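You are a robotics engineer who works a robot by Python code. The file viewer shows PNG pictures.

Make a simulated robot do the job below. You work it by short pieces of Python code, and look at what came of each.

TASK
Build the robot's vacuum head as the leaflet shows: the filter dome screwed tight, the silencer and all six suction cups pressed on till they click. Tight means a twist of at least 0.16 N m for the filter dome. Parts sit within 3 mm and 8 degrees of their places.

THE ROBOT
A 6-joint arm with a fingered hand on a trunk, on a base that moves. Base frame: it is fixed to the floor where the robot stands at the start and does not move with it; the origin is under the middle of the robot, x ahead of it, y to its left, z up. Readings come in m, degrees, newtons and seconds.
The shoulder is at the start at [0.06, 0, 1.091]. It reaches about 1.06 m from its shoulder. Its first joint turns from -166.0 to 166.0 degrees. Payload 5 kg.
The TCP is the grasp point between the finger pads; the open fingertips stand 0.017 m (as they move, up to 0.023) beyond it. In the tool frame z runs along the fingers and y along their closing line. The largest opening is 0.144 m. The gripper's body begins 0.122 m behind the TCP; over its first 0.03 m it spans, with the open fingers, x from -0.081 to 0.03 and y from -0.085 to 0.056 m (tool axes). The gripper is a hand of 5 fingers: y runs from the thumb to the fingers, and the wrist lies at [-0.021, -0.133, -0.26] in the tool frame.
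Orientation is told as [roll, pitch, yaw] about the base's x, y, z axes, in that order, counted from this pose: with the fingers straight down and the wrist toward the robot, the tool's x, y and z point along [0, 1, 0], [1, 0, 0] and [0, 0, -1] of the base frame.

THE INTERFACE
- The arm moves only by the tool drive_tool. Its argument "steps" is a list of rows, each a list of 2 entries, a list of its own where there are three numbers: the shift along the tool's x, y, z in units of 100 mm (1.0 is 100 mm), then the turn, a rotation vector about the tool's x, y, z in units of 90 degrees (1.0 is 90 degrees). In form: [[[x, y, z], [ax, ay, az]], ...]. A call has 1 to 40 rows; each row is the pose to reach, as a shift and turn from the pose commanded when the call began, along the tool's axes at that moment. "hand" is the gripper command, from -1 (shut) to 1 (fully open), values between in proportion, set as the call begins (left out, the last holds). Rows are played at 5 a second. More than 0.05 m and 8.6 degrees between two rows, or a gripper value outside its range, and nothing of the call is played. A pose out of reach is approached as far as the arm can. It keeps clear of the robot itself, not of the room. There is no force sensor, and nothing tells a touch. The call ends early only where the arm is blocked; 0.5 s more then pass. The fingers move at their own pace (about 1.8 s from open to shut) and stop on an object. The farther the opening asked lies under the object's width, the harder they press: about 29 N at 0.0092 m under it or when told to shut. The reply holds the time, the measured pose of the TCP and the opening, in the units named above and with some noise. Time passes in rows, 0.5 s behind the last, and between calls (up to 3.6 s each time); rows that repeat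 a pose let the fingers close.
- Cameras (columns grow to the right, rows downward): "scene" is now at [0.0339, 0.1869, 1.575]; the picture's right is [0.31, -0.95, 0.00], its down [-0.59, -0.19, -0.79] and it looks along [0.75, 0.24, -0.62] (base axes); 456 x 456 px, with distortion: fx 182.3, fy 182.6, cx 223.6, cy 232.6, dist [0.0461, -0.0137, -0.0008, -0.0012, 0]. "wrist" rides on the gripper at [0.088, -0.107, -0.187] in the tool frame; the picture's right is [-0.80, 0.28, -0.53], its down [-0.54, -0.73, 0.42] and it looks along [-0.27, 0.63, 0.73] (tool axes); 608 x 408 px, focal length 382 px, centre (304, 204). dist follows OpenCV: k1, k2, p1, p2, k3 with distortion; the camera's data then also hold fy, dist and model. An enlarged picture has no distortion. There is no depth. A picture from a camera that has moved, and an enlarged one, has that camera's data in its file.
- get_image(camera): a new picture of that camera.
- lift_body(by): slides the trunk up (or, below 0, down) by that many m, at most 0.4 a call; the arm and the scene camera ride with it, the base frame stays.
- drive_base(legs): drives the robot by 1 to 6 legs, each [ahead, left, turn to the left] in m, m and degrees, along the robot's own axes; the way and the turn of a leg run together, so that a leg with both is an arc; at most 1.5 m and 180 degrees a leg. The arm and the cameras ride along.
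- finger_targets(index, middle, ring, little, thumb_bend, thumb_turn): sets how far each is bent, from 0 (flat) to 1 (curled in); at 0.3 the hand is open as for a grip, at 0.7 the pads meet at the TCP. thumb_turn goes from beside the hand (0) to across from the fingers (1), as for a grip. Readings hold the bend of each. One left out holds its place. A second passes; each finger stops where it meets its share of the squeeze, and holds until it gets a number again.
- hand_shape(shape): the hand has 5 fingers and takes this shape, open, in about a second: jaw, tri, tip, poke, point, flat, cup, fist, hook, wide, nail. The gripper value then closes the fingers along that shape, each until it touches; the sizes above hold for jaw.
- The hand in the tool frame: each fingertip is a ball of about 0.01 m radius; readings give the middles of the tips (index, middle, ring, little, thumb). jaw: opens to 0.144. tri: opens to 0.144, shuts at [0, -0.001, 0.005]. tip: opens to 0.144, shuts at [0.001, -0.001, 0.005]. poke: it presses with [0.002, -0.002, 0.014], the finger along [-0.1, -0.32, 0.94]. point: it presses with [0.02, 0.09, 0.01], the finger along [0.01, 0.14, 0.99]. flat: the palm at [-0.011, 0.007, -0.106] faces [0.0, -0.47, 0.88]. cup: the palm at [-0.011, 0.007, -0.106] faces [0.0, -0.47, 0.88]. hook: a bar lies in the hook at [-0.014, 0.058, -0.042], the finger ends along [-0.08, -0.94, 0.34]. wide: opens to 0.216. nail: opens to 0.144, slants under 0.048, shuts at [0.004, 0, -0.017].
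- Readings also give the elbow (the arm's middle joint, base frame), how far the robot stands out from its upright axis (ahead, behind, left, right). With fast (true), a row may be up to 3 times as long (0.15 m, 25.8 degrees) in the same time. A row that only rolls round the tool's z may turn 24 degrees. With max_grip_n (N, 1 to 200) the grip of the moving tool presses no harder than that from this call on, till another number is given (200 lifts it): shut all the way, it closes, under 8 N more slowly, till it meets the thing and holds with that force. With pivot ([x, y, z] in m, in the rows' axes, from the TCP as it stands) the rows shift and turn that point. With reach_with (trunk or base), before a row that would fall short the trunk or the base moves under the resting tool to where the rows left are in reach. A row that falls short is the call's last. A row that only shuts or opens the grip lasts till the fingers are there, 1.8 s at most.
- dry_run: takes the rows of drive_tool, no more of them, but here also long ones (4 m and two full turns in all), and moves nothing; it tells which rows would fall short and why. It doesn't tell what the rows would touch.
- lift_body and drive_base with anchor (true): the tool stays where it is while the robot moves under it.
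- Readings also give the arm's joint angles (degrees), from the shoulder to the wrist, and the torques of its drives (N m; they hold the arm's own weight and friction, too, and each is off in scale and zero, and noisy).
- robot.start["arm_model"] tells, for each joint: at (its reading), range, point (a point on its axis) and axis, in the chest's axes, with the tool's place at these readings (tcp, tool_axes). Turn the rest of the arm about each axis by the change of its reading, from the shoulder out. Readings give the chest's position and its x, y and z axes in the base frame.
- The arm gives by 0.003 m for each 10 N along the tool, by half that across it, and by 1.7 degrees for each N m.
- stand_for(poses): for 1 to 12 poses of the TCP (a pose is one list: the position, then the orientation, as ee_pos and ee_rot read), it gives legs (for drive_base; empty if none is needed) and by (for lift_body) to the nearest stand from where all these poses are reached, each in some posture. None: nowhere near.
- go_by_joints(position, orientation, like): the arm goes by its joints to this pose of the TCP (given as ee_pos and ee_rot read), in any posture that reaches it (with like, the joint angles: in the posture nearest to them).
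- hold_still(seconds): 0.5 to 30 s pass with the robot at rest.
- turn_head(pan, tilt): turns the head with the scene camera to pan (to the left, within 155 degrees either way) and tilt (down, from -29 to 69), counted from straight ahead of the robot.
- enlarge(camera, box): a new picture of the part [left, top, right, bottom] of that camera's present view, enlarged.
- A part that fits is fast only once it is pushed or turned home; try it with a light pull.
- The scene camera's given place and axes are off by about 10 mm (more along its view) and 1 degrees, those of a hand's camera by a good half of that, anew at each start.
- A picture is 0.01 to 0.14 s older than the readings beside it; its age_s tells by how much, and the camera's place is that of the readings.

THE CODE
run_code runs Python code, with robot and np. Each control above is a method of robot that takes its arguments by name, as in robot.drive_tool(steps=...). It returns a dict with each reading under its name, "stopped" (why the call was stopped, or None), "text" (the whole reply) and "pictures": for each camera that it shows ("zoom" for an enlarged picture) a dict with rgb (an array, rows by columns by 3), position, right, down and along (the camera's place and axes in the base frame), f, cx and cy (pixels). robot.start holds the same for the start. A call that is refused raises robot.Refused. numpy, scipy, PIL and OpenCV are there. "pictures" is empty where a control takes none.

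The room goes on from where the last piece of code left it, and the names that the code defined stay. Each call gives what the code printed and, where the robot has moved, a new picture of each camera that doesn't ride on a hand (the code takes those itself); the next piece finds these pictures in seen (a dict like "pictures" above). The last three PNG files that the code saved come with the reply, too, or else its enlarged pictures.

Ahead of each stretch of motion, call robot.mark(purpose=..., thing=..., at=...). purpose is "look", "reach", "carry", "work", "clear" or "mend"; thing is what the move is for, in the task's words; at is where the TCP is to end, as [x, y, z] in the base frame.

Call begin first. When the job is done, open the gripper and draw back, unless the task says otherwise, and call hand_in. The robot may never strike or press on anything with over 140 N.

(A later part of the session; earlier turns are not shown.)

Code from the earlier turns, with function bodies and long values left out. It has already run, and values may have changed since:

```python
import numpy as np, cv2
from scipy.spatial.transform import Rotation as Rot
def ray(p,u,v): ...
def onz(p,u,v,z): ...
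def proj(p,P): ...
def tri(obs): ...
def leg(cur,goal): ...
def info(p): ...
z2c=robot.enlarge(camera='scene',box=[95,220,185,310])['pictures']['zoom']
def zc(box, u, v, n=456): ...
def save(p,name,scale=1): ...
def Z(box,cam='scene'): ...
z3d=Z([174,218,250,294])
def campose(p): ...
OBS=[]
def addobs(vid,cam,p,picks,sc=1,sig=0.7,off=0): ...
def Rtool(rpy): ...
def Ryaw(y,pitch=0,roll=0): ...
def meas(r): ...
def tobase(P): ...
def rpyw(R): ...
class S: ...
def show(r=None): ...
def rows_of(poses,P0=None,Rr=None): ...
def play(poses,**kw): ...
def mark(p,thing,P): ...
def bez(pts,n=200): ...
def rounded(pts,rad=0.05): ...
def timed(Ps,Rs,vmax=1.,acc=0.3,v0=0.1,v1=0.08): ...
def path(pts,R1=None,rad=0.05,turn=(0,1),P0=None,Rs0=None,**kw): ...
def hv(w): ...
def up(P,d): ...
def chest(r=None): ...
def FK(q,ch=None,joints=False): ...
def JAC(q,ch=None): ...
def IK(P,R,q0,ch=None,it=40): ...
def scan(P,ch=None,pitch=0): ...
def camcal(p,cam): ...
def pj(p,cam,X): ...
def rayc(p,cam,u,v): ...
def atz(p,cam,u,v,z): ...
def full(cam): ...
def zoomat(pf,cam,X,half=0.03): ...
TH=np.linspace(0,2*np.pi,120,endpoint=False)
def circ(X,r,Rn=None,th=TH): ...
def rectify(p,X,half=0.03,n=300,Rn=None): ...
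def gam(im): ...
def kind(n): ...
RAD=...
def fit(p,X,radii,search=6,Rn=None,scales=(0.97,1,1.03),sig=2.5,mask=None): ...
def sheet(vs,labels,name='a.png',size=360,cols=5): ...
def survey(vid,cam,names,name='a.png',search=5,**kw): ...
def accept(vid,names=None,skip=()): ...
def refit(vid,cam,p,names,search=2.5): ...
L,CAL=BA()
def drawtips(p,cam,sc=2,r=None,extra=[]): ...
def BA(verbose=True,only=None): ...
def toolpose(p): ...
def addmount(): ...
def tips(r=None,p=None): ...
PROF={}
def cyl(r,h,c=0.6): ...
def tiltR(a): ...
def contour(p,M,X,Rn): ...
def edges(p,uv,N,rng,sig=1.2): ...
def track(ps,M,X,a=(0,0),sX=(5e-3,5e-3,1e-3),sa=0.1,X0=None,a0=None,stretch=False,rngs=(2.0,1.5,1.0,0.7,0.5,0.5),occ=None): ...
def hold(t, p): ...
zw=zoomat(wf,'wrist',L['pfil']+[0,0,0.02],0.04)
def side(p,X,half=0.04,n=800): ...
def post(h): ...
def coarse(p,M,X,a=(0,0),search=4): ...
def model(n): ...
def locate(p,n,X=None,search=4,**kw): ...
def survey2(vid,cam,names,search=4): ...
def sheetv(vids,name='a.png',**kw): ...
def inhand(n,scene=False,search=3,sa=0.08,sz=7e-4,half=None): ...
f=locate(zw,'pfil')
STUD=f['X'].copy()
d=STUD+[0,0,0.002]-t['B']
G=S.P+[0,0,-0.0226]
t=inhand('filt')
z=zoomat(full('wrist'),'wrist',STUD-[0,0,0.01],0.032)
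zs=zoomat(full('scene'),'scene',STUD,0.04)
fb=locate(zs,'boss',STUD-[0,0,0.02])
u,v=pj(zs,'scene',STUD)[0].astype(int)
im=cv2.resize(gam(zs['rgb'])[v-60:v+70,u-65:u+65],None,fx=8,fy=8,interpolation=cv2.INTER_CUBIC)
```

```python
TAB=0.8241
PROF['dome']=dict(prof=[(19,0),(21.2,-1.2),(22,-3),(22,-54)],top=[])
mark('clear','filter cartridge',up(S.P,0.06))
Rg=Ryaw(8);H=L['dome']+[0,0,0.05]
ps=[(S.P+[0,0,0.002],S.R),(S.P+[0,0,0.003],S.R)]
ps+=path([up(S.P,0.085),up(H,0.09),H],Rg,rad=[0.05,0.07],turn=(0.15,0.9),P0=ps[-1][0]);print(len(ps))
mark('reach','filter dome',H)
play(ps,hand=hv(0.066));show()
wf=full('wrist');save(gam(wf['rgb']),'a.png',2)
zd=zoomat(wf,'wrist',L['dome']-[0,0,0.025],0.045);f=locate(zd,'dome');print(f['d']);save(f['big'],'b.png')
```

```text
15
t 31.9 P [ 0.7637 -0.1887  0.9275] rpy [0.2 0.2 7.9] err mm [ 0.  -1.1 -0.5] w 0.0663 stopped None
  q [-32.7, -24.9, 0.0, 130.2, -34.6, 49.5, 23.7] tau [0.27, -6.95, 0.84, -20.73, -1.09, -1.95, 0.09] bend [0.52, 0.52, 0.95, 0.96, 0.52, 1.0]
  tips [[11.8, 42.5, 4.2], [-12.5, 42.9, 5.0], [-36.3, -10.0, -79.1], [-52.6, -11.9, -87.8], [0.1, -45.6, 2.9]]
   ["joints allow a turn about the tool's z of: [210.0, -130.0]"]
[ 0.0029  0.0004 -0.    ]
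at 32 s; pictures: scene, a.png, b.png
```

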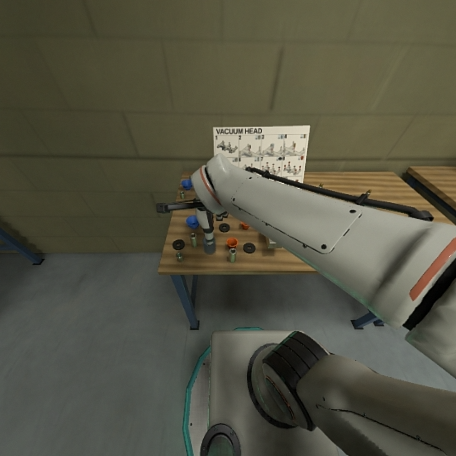

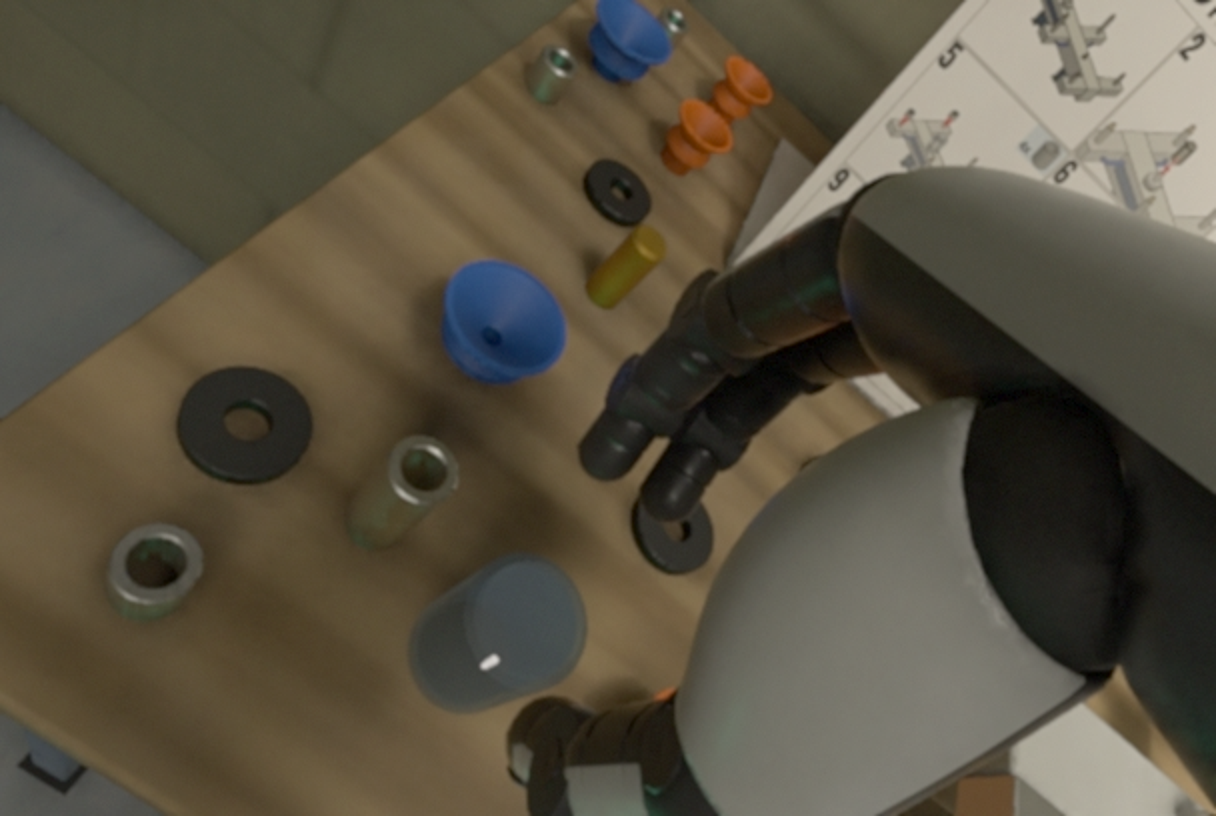

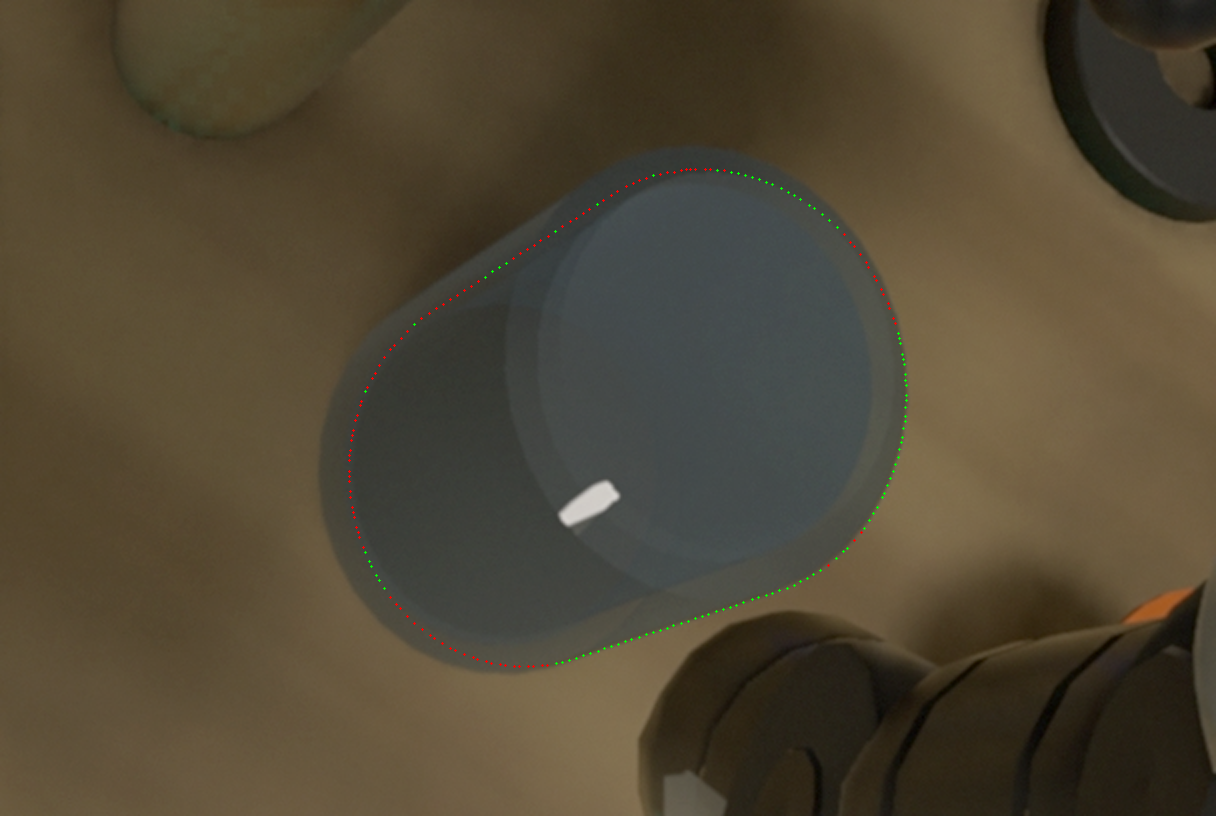

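```python
survey('w8','wrist',['l1','w5','s3','b2','w1','s2','o2','o1'],'c.png',size=300,cols=4);accept('w8')
PROF['dome']=dict(prof=[(20,0),(23.3,-3),(23.3,-55)],top=[])
z3d['cam']='scene';z2c['cam']='scene';zs=zoomat(full('scene'),'scene',L['dome']-[0,0,0.025],0.045)
X=coarse(zd,PROF['dome'],L['dome'])
t=track([zd,z3d,zs],PROF['dome'],X,sX=(3e-3,3e-3,3e-3),sa=1e-5,stretch=True,rngs=(1.2,1,.7,.5));print(t['X'],t['st'],t['sd'])
save(t['vis'][0],'a.png');save(np.hstack(t['vis'][1:]),'b.png')
```

```text
l1 [0.6 1.3] s 1.011 sc 0.76;  w5 [0.6 0.3] s 1.009 sc 0.76;  s3 [0.8 0.1] s 1.017 sc 0.79;  b2 [ 0.9 -0.5] s 0.996 sc 0.61;  w1 [ 0.3 -0.1] s 1.001 sc 0.75;  s2 [-0.1  1.3] s 1.000 sc 0.68;  o2 [ 0.4 -0.7] s 1.004 sc 0.74;  o1 [ 0.4 -1.3] s 1.006 sc 0.70;
[ 0.7637 -0.1892  0.883 ] [ 0.0649 -0.0201] [0.     0.0001 0.0002 0.     0.     0.0054 0.0021]
at 32 s; pictures: c.png, a.png, b.png
```

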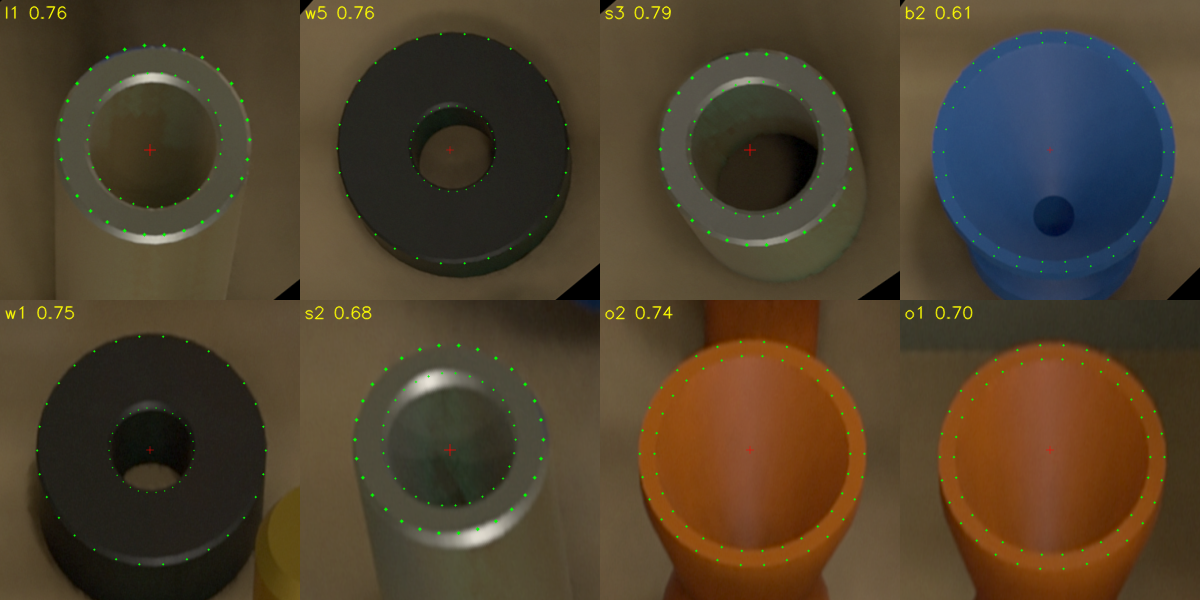

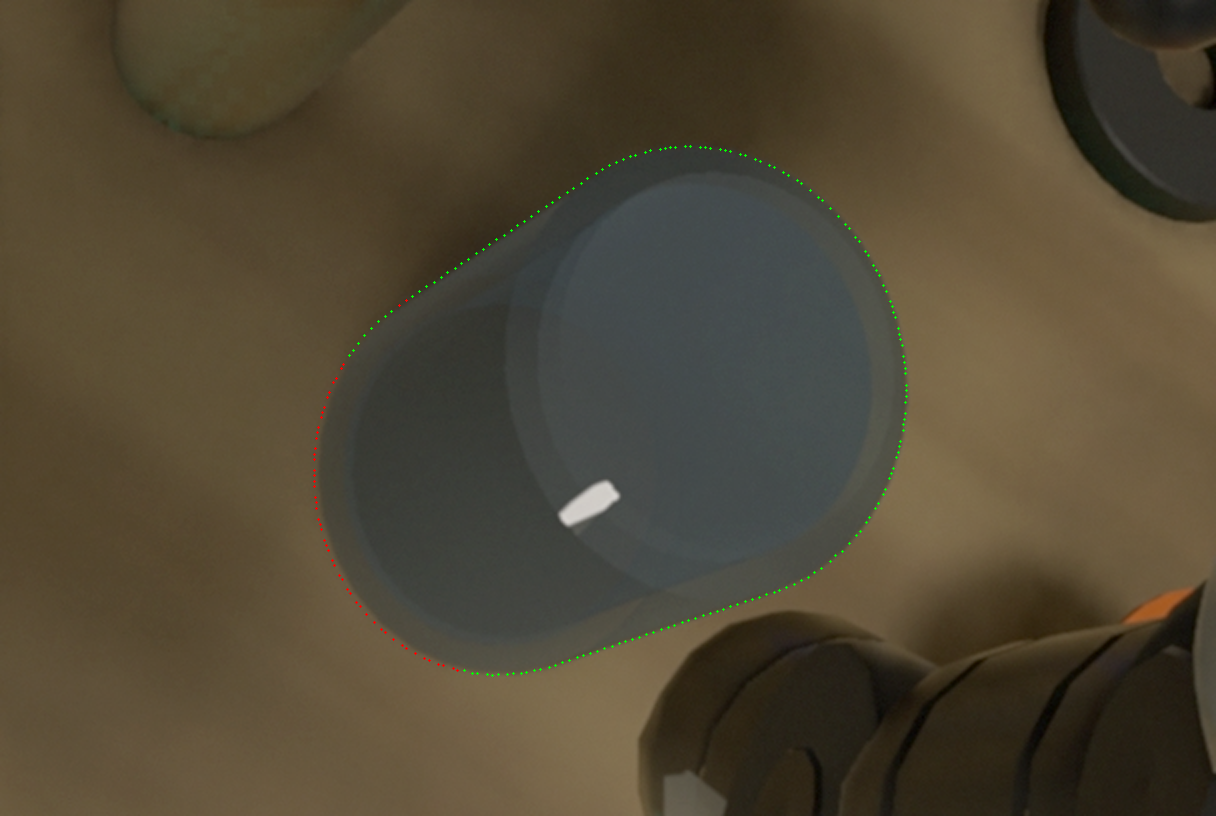

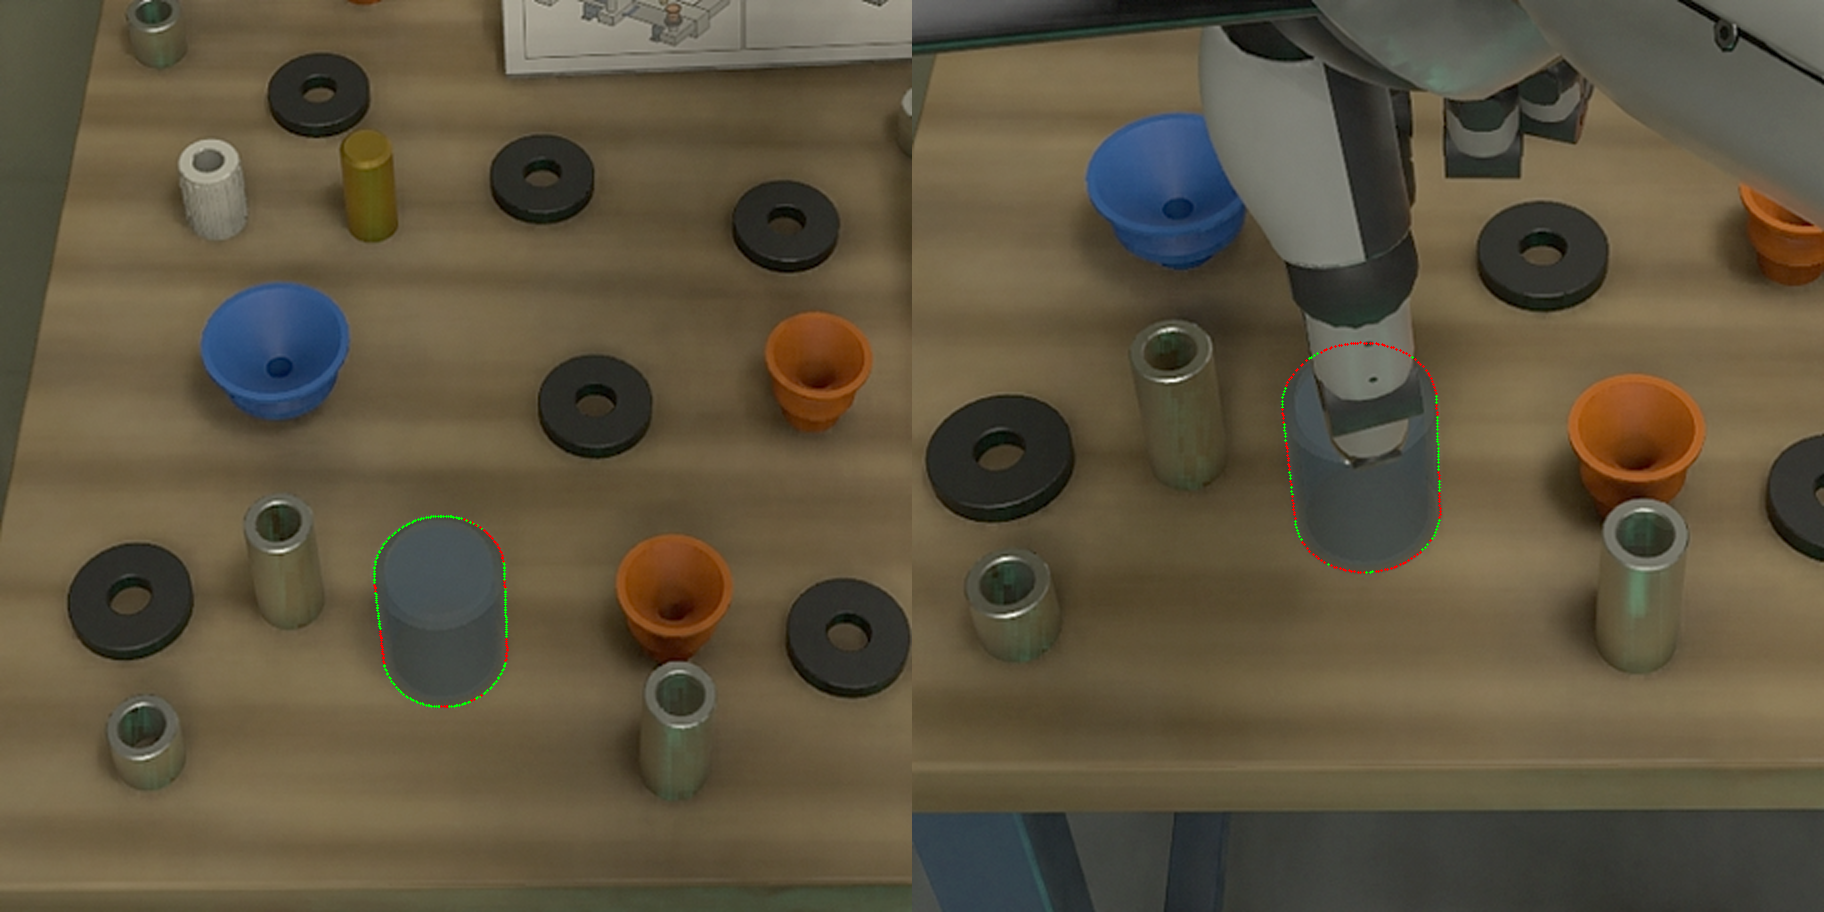

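```python
PROF['dome']=dict(prof=[(19.6,0),(22.8,-3.2),(22.8,-58)],top=[])
OBS[:]=[o for o in OBS if o[4]!='dome'];L['dome']=np.array([0.7637,-0.1892,0.8825])
BA(only=['w1','pfil','l1'])
f=locate(zd,'dome');print(f['X'],f['good'])
def terr(): return toolpose(full('wrist'))[0]-S.P
e=terr();print('tool err',e)
G=f['X']+[0,0,-0.010]-S.R@[0.0005,-0.0005,0]-e*[1,1,0]
mark('reach','filter dome',G)
play(path([G],vmax=0.5));show()
play([(S.P,S.R)],hand=-1,max_grip_n=10);show()
P,R=toolpose(full('wrist'));S.hX=R.T@(f['X']-P);S.hA=R.T@[0,0,1];print(S.hX)
t=inhand('dome');save(t['vis'][0],'a.png')
```

```text
BA rms 0.68 [('w8', 's2', [-0.1, 3.4])]
cal [-5.3 14.6 -2.8  0.1  9.3  6.8  3.2 -2.2  4.2  2.7 -1.4  7.4] sd [1.2 1.7 1.3 1.4 1.1 1.5 1.9 1.5 1.4 0.7 0.8 1.6]
  l1 [ 0.7059 -0.1678  0.8784] [0.7 1.1 1.7]
  pfil [ 1.0888 -0.0981  0.939 ] [1.  1.1 1.6]
  w1 [0.6967 0.0902 0.8327] [0.8 1.2 1.6]
[ 0.7639 -0.1888  0.8825] 0.9955156950672646
tool err [ 0.0007 -0.0007  0.0005]
t 33.1 P [ 0.7647 -0.1895  0.8713] rpy [ 0.  -0.1  8. ] err mm [ 1.1 -1.9 -1.2] w 0.0663 stopped None
  q [-32.8, -22.3, 0.0, 136.5, -36.9, 39.9, 32.5] tau [-0.28, -7.51, 0.86, -20.48, -1.28, -1.71, 0.09] bend [0.52, 0.52, 0.95, 0.96, 0.52, 1.0]
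  tips [[11.8, 42.5, 4.2], [-12.5, 42.9, 5.0], [-36.3, -10.0, -79.1], [-52.6, -11.9, -87.8], [0.1, -45.6, 2.9]]
   ["joints allow a turn about the tool's z of: [200.0, -10.0]"]
t 34.8 P [ 0.7646 -0.1883  0.8711] rpy [ 0.  -0.2  8. ] err mm [ 1.  -0.7 -1.4] w 0.0372 stopped None
  q [-32.8, -22.4, 0.0, 136.5, -36.9, 39.9, 32.5] tau [-0.42, -6.77, 0.88, -20.46, -1.13, -1.65, 0.06] bend [0.59, 0.6, 0.96, 0.97, 0.59, 1.0]
  tips [[13.1, 29.0, 6.1], [-12.6, 26.9, 6.0], [-36.2, -10.6, -81.4], [-50.9, -11.0, -90.0], [0.1, -32.3, 3.6]]
   ["joints allow a turn about the tool's z of: [200.0, -10.0]"]
[ 0.0012 -0.     -0.0103]
part top [ 0.7635 -0.1905  0.8826] bottom [ 0.7636 -0.1913  0.8246] tilt [-0.8 -0.1] good 0.91 | tool err [ 1.4 -1.  -0.3]
in hand [  1.8  -1.6 -10.4] tilt deg [0.  0.9]
at 35 s; pictures: scene, a.png
```

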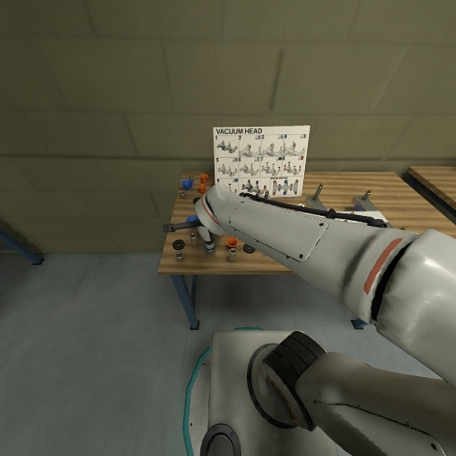

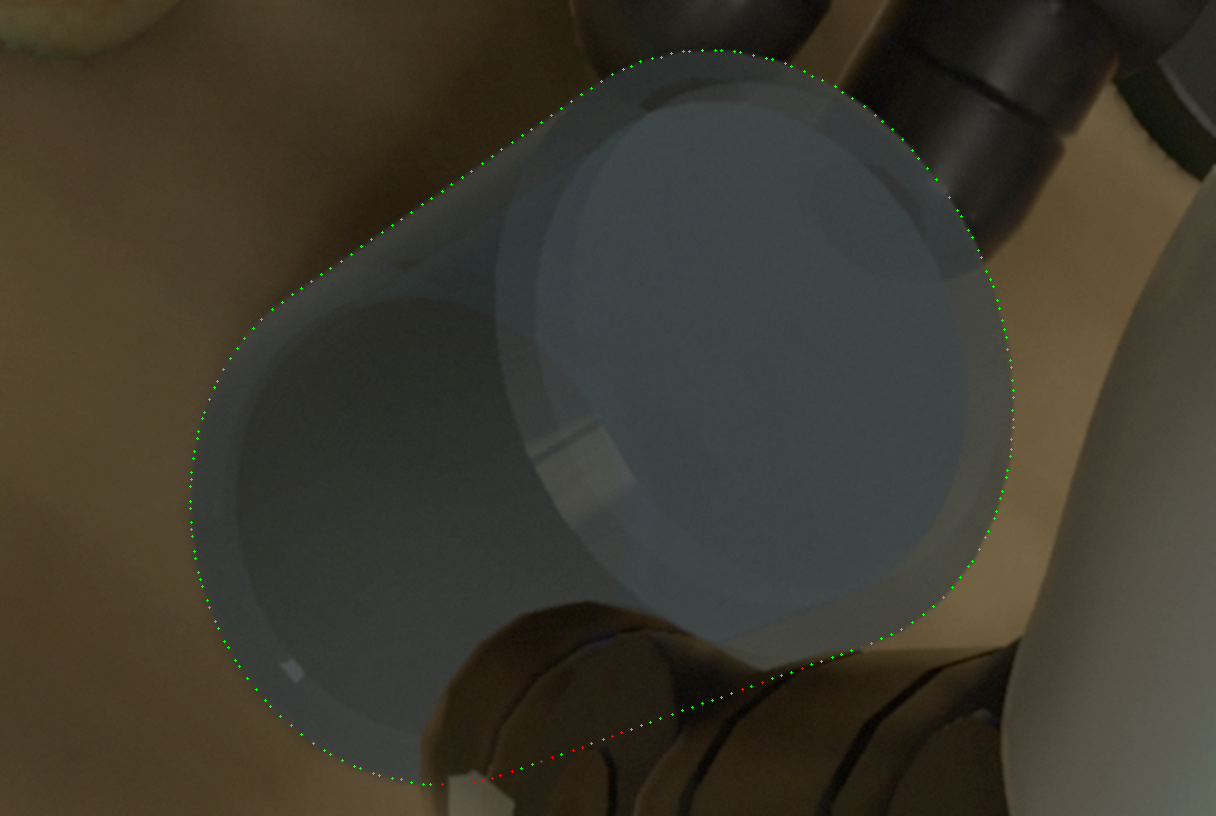

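```python
def check(ps,q=None,verbose=True):
    q=np.array(S.r['joint angles'] if q is None else q,float);qs=[q];worst=0;sv=9
    for P,R in ps:
        q,e,s=IK(P,R,q);qs.append(q);worst=max(worst,e);sv=min(sv,s)
    qs=np.array(qs)
    if verbose: print('rows',len(ps),'ik err %.4f'%worst,'min sv %.3f'%sv,'max step',np.round(np.abs(np.diff(qs,axis=0)).max(0)),'end',np.round(q),'min j6 %.0f max j4 %.0f'%(qs[:,5].min(),qs[:,3].max()))
    return worst<2e-4
Rp=Ryaw(80);H=np.r_[L['pfil'][:2],0.982+0.058]-Rp@S.hX
ps=path([up(S.P,0.175),up(H,0.015),H],Rp,rad=[0.1,0.03],turn=(0.05,0.97))
assert check(ps)
mark('carry','filter dome',H)
play(ps);show()
t=inhand('dome');save(t['vis'][0],'a.png')
wf=full('wrist');save(gam(wf['rgb']),'b.png',2)
zs=zoomat(full('scene'),'scene',L['pfil']+[0,0,0.03],0.06);save(gam(zs['rgb']),'c.png',2)
```

```text
rows 14 ik err 0.0000 min sv 0.048 max step [10.  7.  0.  8.  9. 10. 22.] end [  29.   14.    0.   76.   -9.  126. -150.] min j6 40 max j4 136
t 38.7 P [ 1.09   -0.0972  1.0279] rpy [ 0.2  0.2 79.8] err mm [ 2.5 -1.2 -1.7] w 0.0352 stopped None
  q [29.4, 13.3, 0.0, 77.5, -9.0, 125.6, -150.1] tau [-1.13, -16.37, 0.46, -17.2, 2.9, 1.14, 0.1] bend [0.6, 0.6, 1.0, 1.0, 0.6, 1.0]
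  tips [[12.2, 28.7, 5.8], [-12.6, 26.9, 6.0], [-36.5, -5.8, -93.3], [-52.9, -7.4, -99.6], [-0.4, -30.5, 3.9]]
   ["joints allow a turn about the tool's z of: [220.0, -10.0]"]
part top [ 1.0893 -0.0997  1.041 ] bottom [ 1.0902 -0.1008  0.983 ] tilt [-1.2 -0.8] good 0.87 | tool err [ 0.2 -1.5  1.1]
in hand [  1.8  -2.  -10.3] tilt deg [-0.9  0.9]
at 39 s; pictures: scene, a.png, b.png, c.png
```

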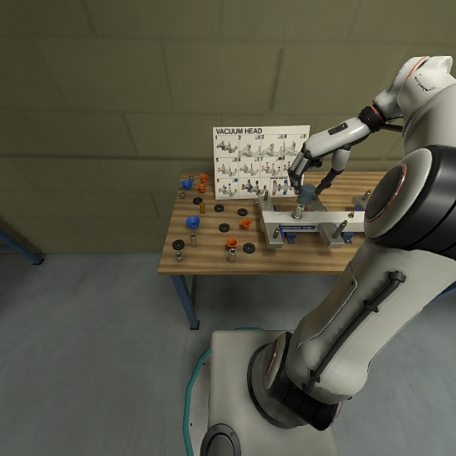

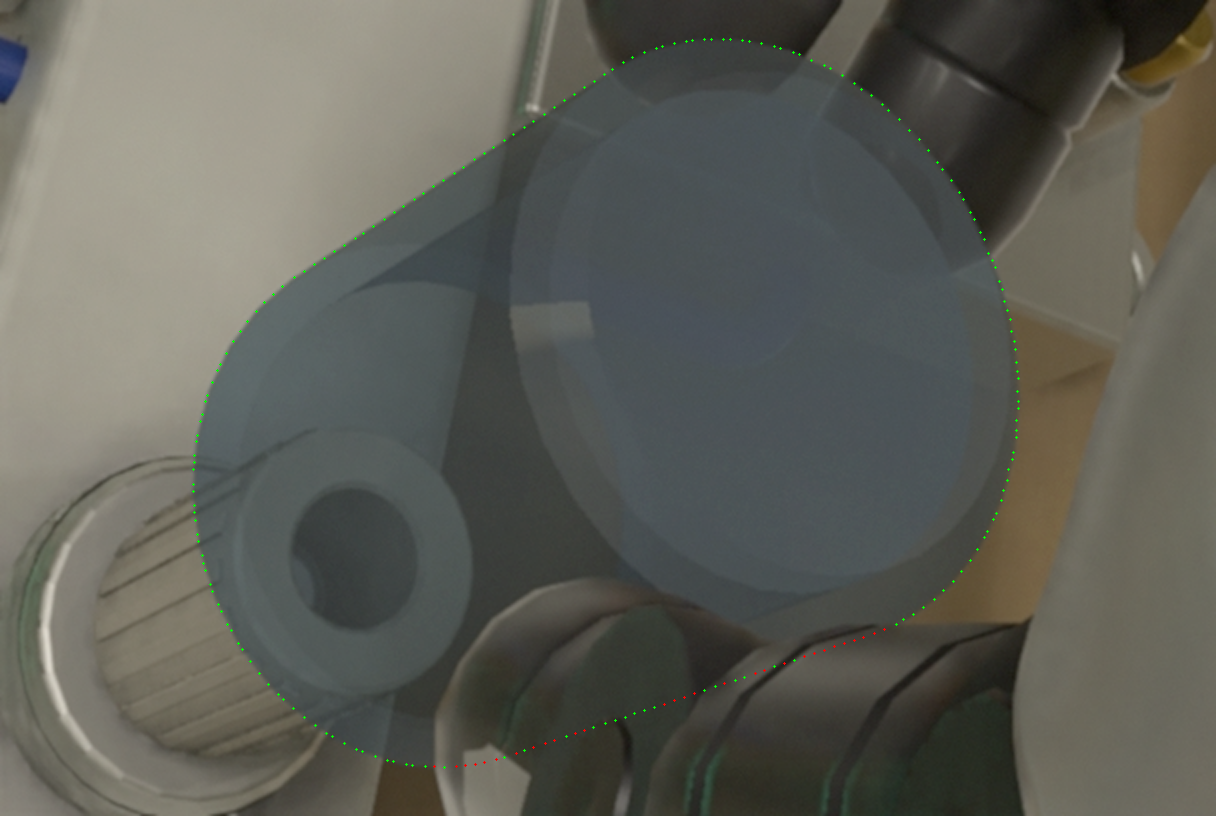

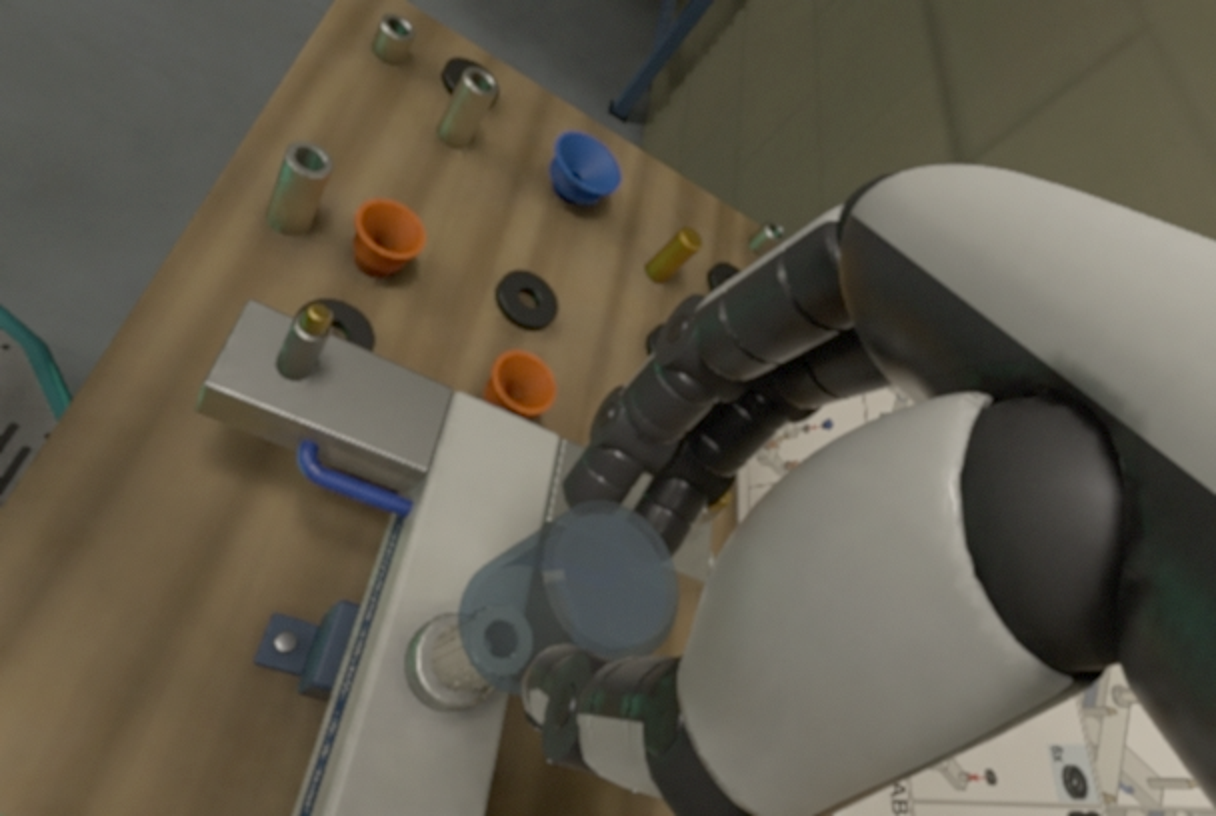

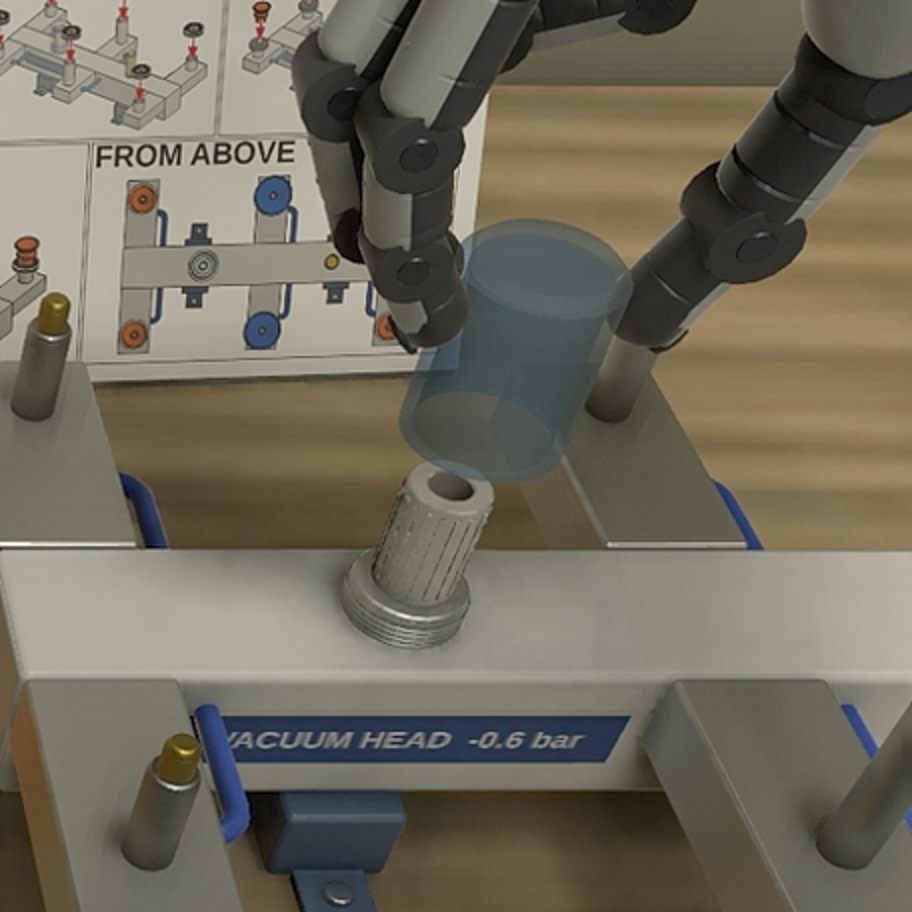

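```python
L['fm']=L['pfil']+[0,0,0.019];RAD['fm']=RAD['filt']
def kind(n):
    if n in('filt','dome','sil','pfil','psil','fm'): return n
    return {'w':'w','s':'s','l':'s','o':'o','b':'b','p':'p'}[n[0]]
survey('w9','wrist',['l1','l2','s3','o3','o4','w4','b2','fm'],'a.png',size=300,cols=4);survey2('w9','wrist',['pNL']);accept('w9')
survey('s9','scene',['l1','l2','s3','o3','o4','w4','w6','fm'],'b.png',size=300,cols=4);survey2('s9','scene',['pNL','pFL','pNM']);accept('s9')
BA(only=['w1','pfil','fm','pNL','l1'])
print({k:np.round(v*1000,1).tolist() for k,v in S.views.items()})
```

```text
l1 [-1.7  0.4] s 1.016 sc 0.79;  l2 [-0.7  0.3] s 1.010 sc 0.72;  s3 [-1.7  0.8] s 1.007 sc 0.76;  o3 [0.3 0.6] s 1.005 sc 0.81;  o4 [0.8 0.5] s 1.004 sc 0.79;  w4 [0.6 0.6] s 1.004 sc 0.80;  b2 [-0.2  0.5] s 0.996 sc 0.67;  fm [0.8 1.1] s 1.019 sc 0.73;
  pNL [0.5 0.4] 0.85;
  l1 [-0.1 -0.3] s 0.950 sc 0.70;  l2 [-0.   0.6] s 1.011 sc 0.82;  s3 [0.  0.2] s 0.966 sc 0.71;  o3 [ 0.1 -0.1] s 1.003 sc 0.75;  o4 [ 0.1 -0.2] s 0.999 sc 0.77;  w4 [ 0.2 -0.3] s 1.003 sc 0.80;  w6 [-0.2 -0.1] s 1.003 sc 0.79;  fm [-0.3  0.3] s 1.017 sc 0.77;
  pNL [0.1 0. ] 0.55;  pFL [-0.  -0.2] 0.65;  pNM [0.4 0.3] 0.58;
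BA rms 0.66 []
cal [-6.1 14.9 -2.7  0.   8.6  7.1  2.4 -2.   3.2  2.6 -1.8  8.2] sd [1.  1.5 1.1 1.3 1.  1.3 1.4 1.2 1.2 0.7 0.7 1.1]
  fm [ 1.0891 -0.0966  0.9571] [0.5 0.5 1.2]
  l1 [ 0.7059 -0.1677  0.8784] [0.5 0.6 1.2]
  pNL [ 0.9895 -0.1978  0.953 ] [0.5 0.5 1.1]
  pfil [ 1.0892 -0.0973  0.9384] [0.6 0.7 1.3]
  w1 [0.6969 0.0909 0.832 ] [0.5 0.6 1.1]
{'s0': [-1.8, -2.2, 0.6, -4.0, 0.3, 0.0], 's2': [0.4, 0.6, 0.0, 0.9, 0.5, -0.0], 's3': [-0.3, -0.0, -0.3, -0.0, 0.0, -0.0], 's5': [-0.1, -0.1, 0.3, 0.0, 0.1, 0.1], 's7': [0.1, 0.1, -0.0, -0.0, -0.1, -0.0], 's9': [0.1, 0.1, -0.0, 0.0, -0.0, -0.1], 'w3': [0.8, 0.4, -1.3, 0.2, 0.1, 0.0], 'w4': [-0.4, -0.6, -0.1, 0.3, -0.1, -0.0], 'w5': [-0.2, -0.3, 0.1, 0.2, 0.1, -0.2], 'w6': [-0.1, 0.2, 0.1, -0.2, -0.0, -0.1], 'w7': [0.6, 0.9, 0.5, -0.1, 0.2, 0.5], 'w8': [0.3, -0.2, -0.4, -0.3, -0.1, -0.2], 'w9': [0.5, -0.7, 1.0, -0.1, -0.0, -0.1]}
at 39 s; pictures: a.png, b.png
```

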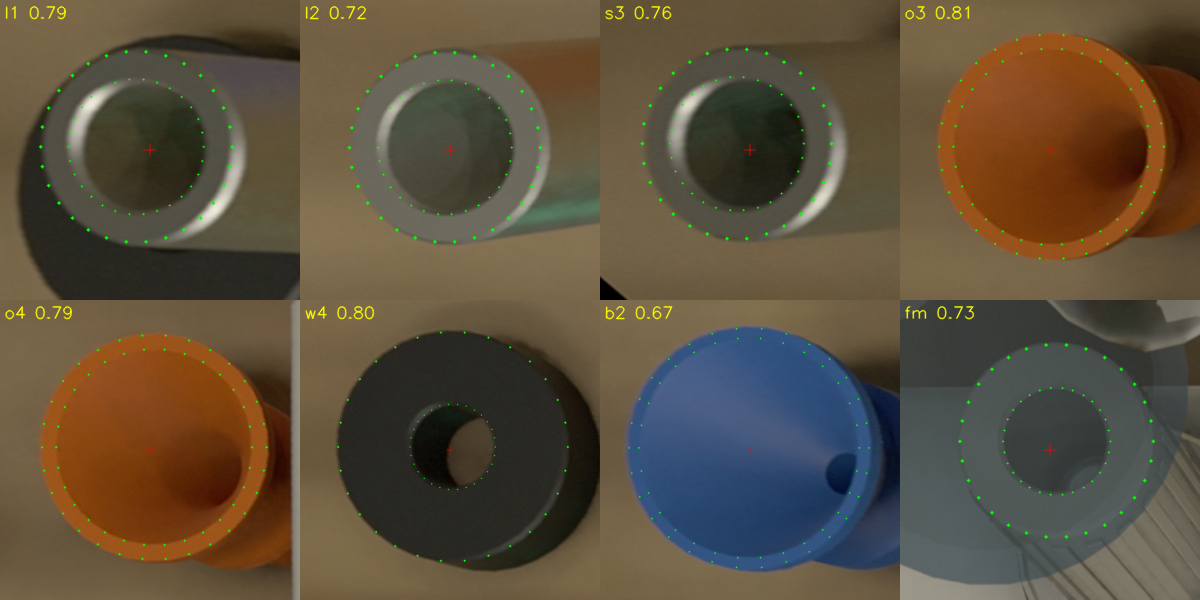

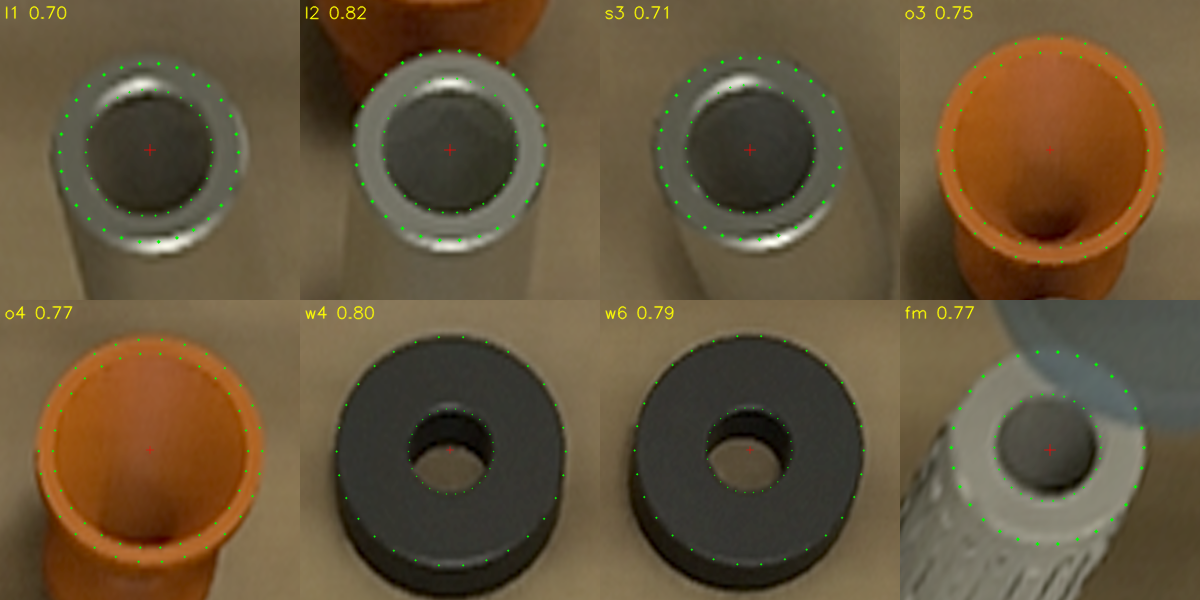

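```python
AX=np.array([1.0891,-0.0970]);BOSS=0.9196
t=inhand('dome',scene=True);save(t['vis'][1],'a.png')
def upright(t,frac=1.0):
    ax=t['Rn'][:,2];return Rot.from_rotvec(np.cross(ax,[0,0,1.])*frac).as_matrix()
def aim(t,Btarget,frac=1.0):
    # commanded tool pose that puts the part's bottom centre on Btarget, part upright
    dR=upright(t,frac);Pn=Btarget-dR@(t['B']-t['P'])
    return Pn-(t['P']-S.P),dR@S.R
G,Rn=aim(t,np.r_[AX,BOSS-0.002],0.8);print(G-S.P,rpyw(Rn))
mark('carry','filter dome',G)
ps=path([np.r_[G[:2],S.P[2]-0.02],up(G,0.008)],Rn,rad=0.015,turn=(0,0.4),vmax=0.45,v1=0.1)
ps+=path([G],P0=ps[-1][0],Rs0=Rn,vmax=0.08)
check(ps);play(ps);show()
t=inhand('dome',scene=True);save(t['vis'][0],'b.png');save(t['vis'][1],'c.png')
```

```text
part top [ 1.0883 -0.0989  1.0399] bottom [ 1.0894 -0.1004  0.9819] tilt [-1.4 -1. ] good 0.20 | tool err [ 0.2 -1.5  1.1]
in hand [ 1.3 -0.8 -9.2] tilt deg [-1.1  1.1]
[ 0.0005  0.0024 -0.0643] [-0.9824 -1.0222 80.0088]
rows 7 ik err 0.0000 min sv 0.071 max step [0. 0. 0. 3. 2. 4. 0.] end [  30.   14.    0.   86.   -2.  114. -150.] min j6 114 max j4 86
t 40.6 P [ 1.087  -0.0948  0.968 ] rpy [-1.1 -1.  79.9] err mm [-1.  -1.2  2.7] w 0.0368 stopped None
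  q [29.8, 13.1, 0.0, 86.6, -1.8, 114.0, -149.7] tau [-0.02, -14.62, 0.96, -15.48, 2.0, 0.66, 0.05] bend [0.6, 0.61, 1.0, 1.0, 0.59, 1.0]
  tips [[12.2, 28.7, 5.8], [-13.1, 26.8, 5.4], [-36.5, -5.8, -93.3], [-52.9, -7.4, -99.6], [-0.4, -30.5, 3.9]]
   ["joints allow a turn about the tool's z of: [240.0, -20.0]"]
part top [ 1.0871 -0.0953  0.9775] bottom [ 1.0872 -0.0962  0.9195] tilt [-1.  -0.1] good 0.32 | tool err [-0.9 -1.4  2.6]
in hand [ 0.1  0.1 -9.6] tilt deg [-1.9  1.2]
at 41 s; pictures: scene, a.png, b.png, c.png
```

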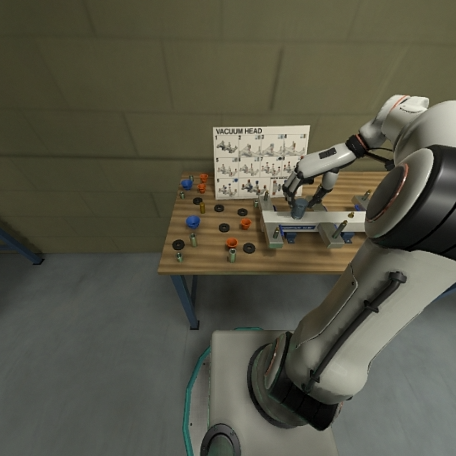

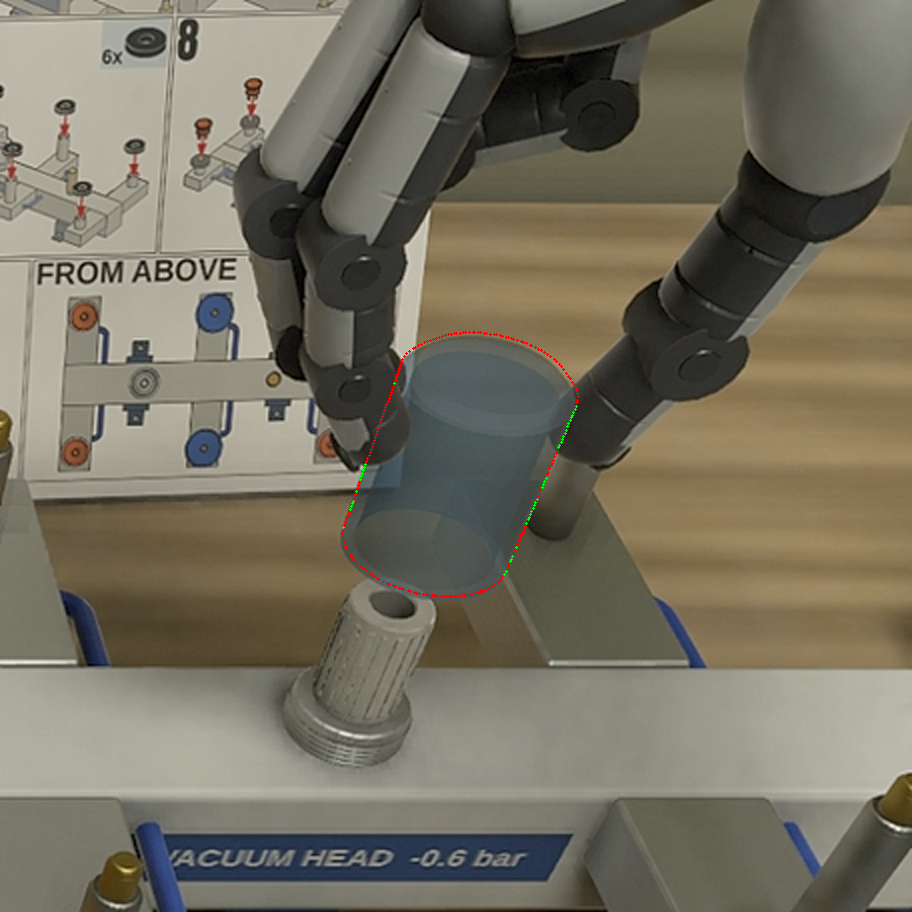

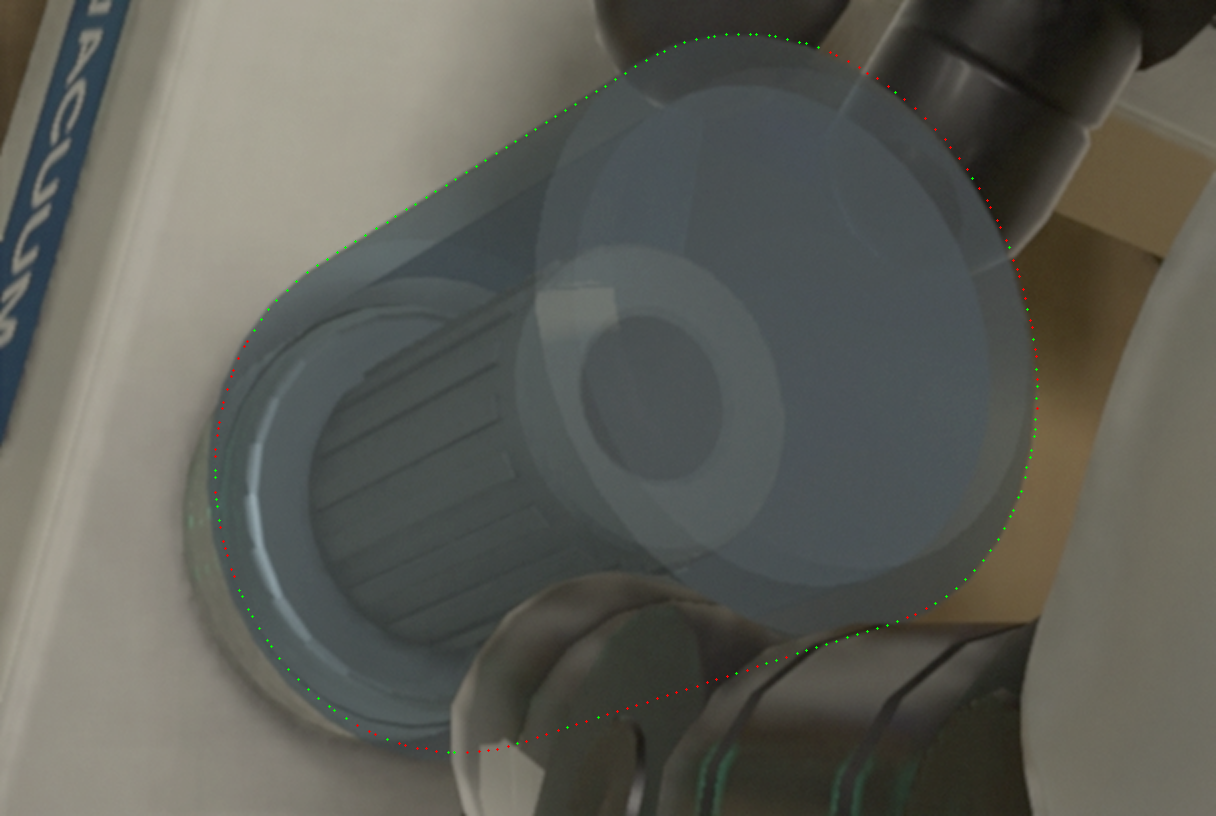

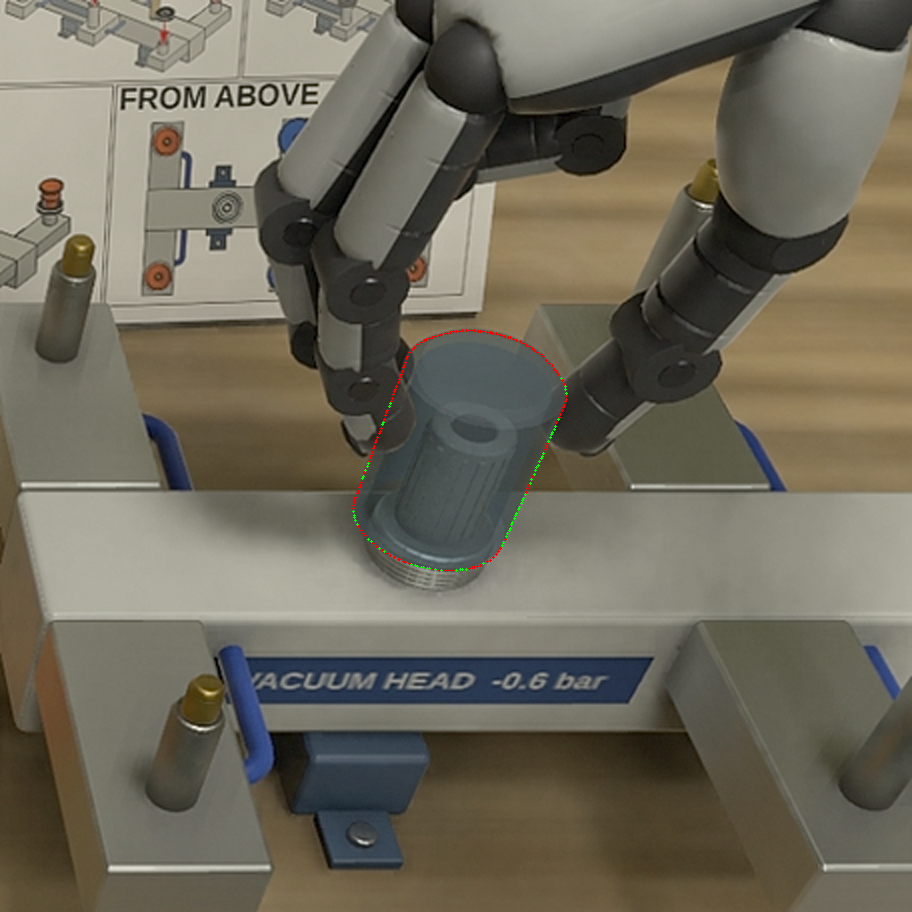

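```python
t=inhand('dome',sz=3e-4);z=t['z']
PROF['boss']=dict(prof=[(17,0),(18,-1),(18,-11.5)],top=[17])
fb=fit(z,np.r_[AX,BOSS],[17.0,12.0],3);ff=fit(z,L['fm'],RAD['fm'],3);print(fb['X'],fb['s'],ff['X'],ff['s'])
im=gam(rectify(z,np.r_[AX,BOSS],0.03,900)).copy()
for X,r_,c in((np.r_[AX,BOSS],0.018,(0,255,0)),(t['B'],0.0228,(255,0,0)),(t['B'],0.019,(255,0,0))):
    for q in circ(X,r_,th=TH[::2]): cv2.circle(im,(int(450+(q[0]-AX[0])*15000),int(450-(q[1]-AX[1])*15000)),1,c,-1)
save(np.hstack([im,cv2.resize(ff['vis'],(900,900))]),'a.png')
```

```text
part top [ 1.0871 -0.0954  0.9776] bottom [ 1.0881 -0.0969  0.9196] tilt [-1.5 -1. ] good 0.84 | tool err [-0.9 -1.4  2.6]
in hand [ 0.3 -0.  -9.7] tilt deg [-2.2  2.1]
[ 1.0897 -0.098   0.9196] 1.012461179226058 [ 1.0896 -0.0977  0.9571] 1.0176657825596405
at 41 s; pictures: a.png
```

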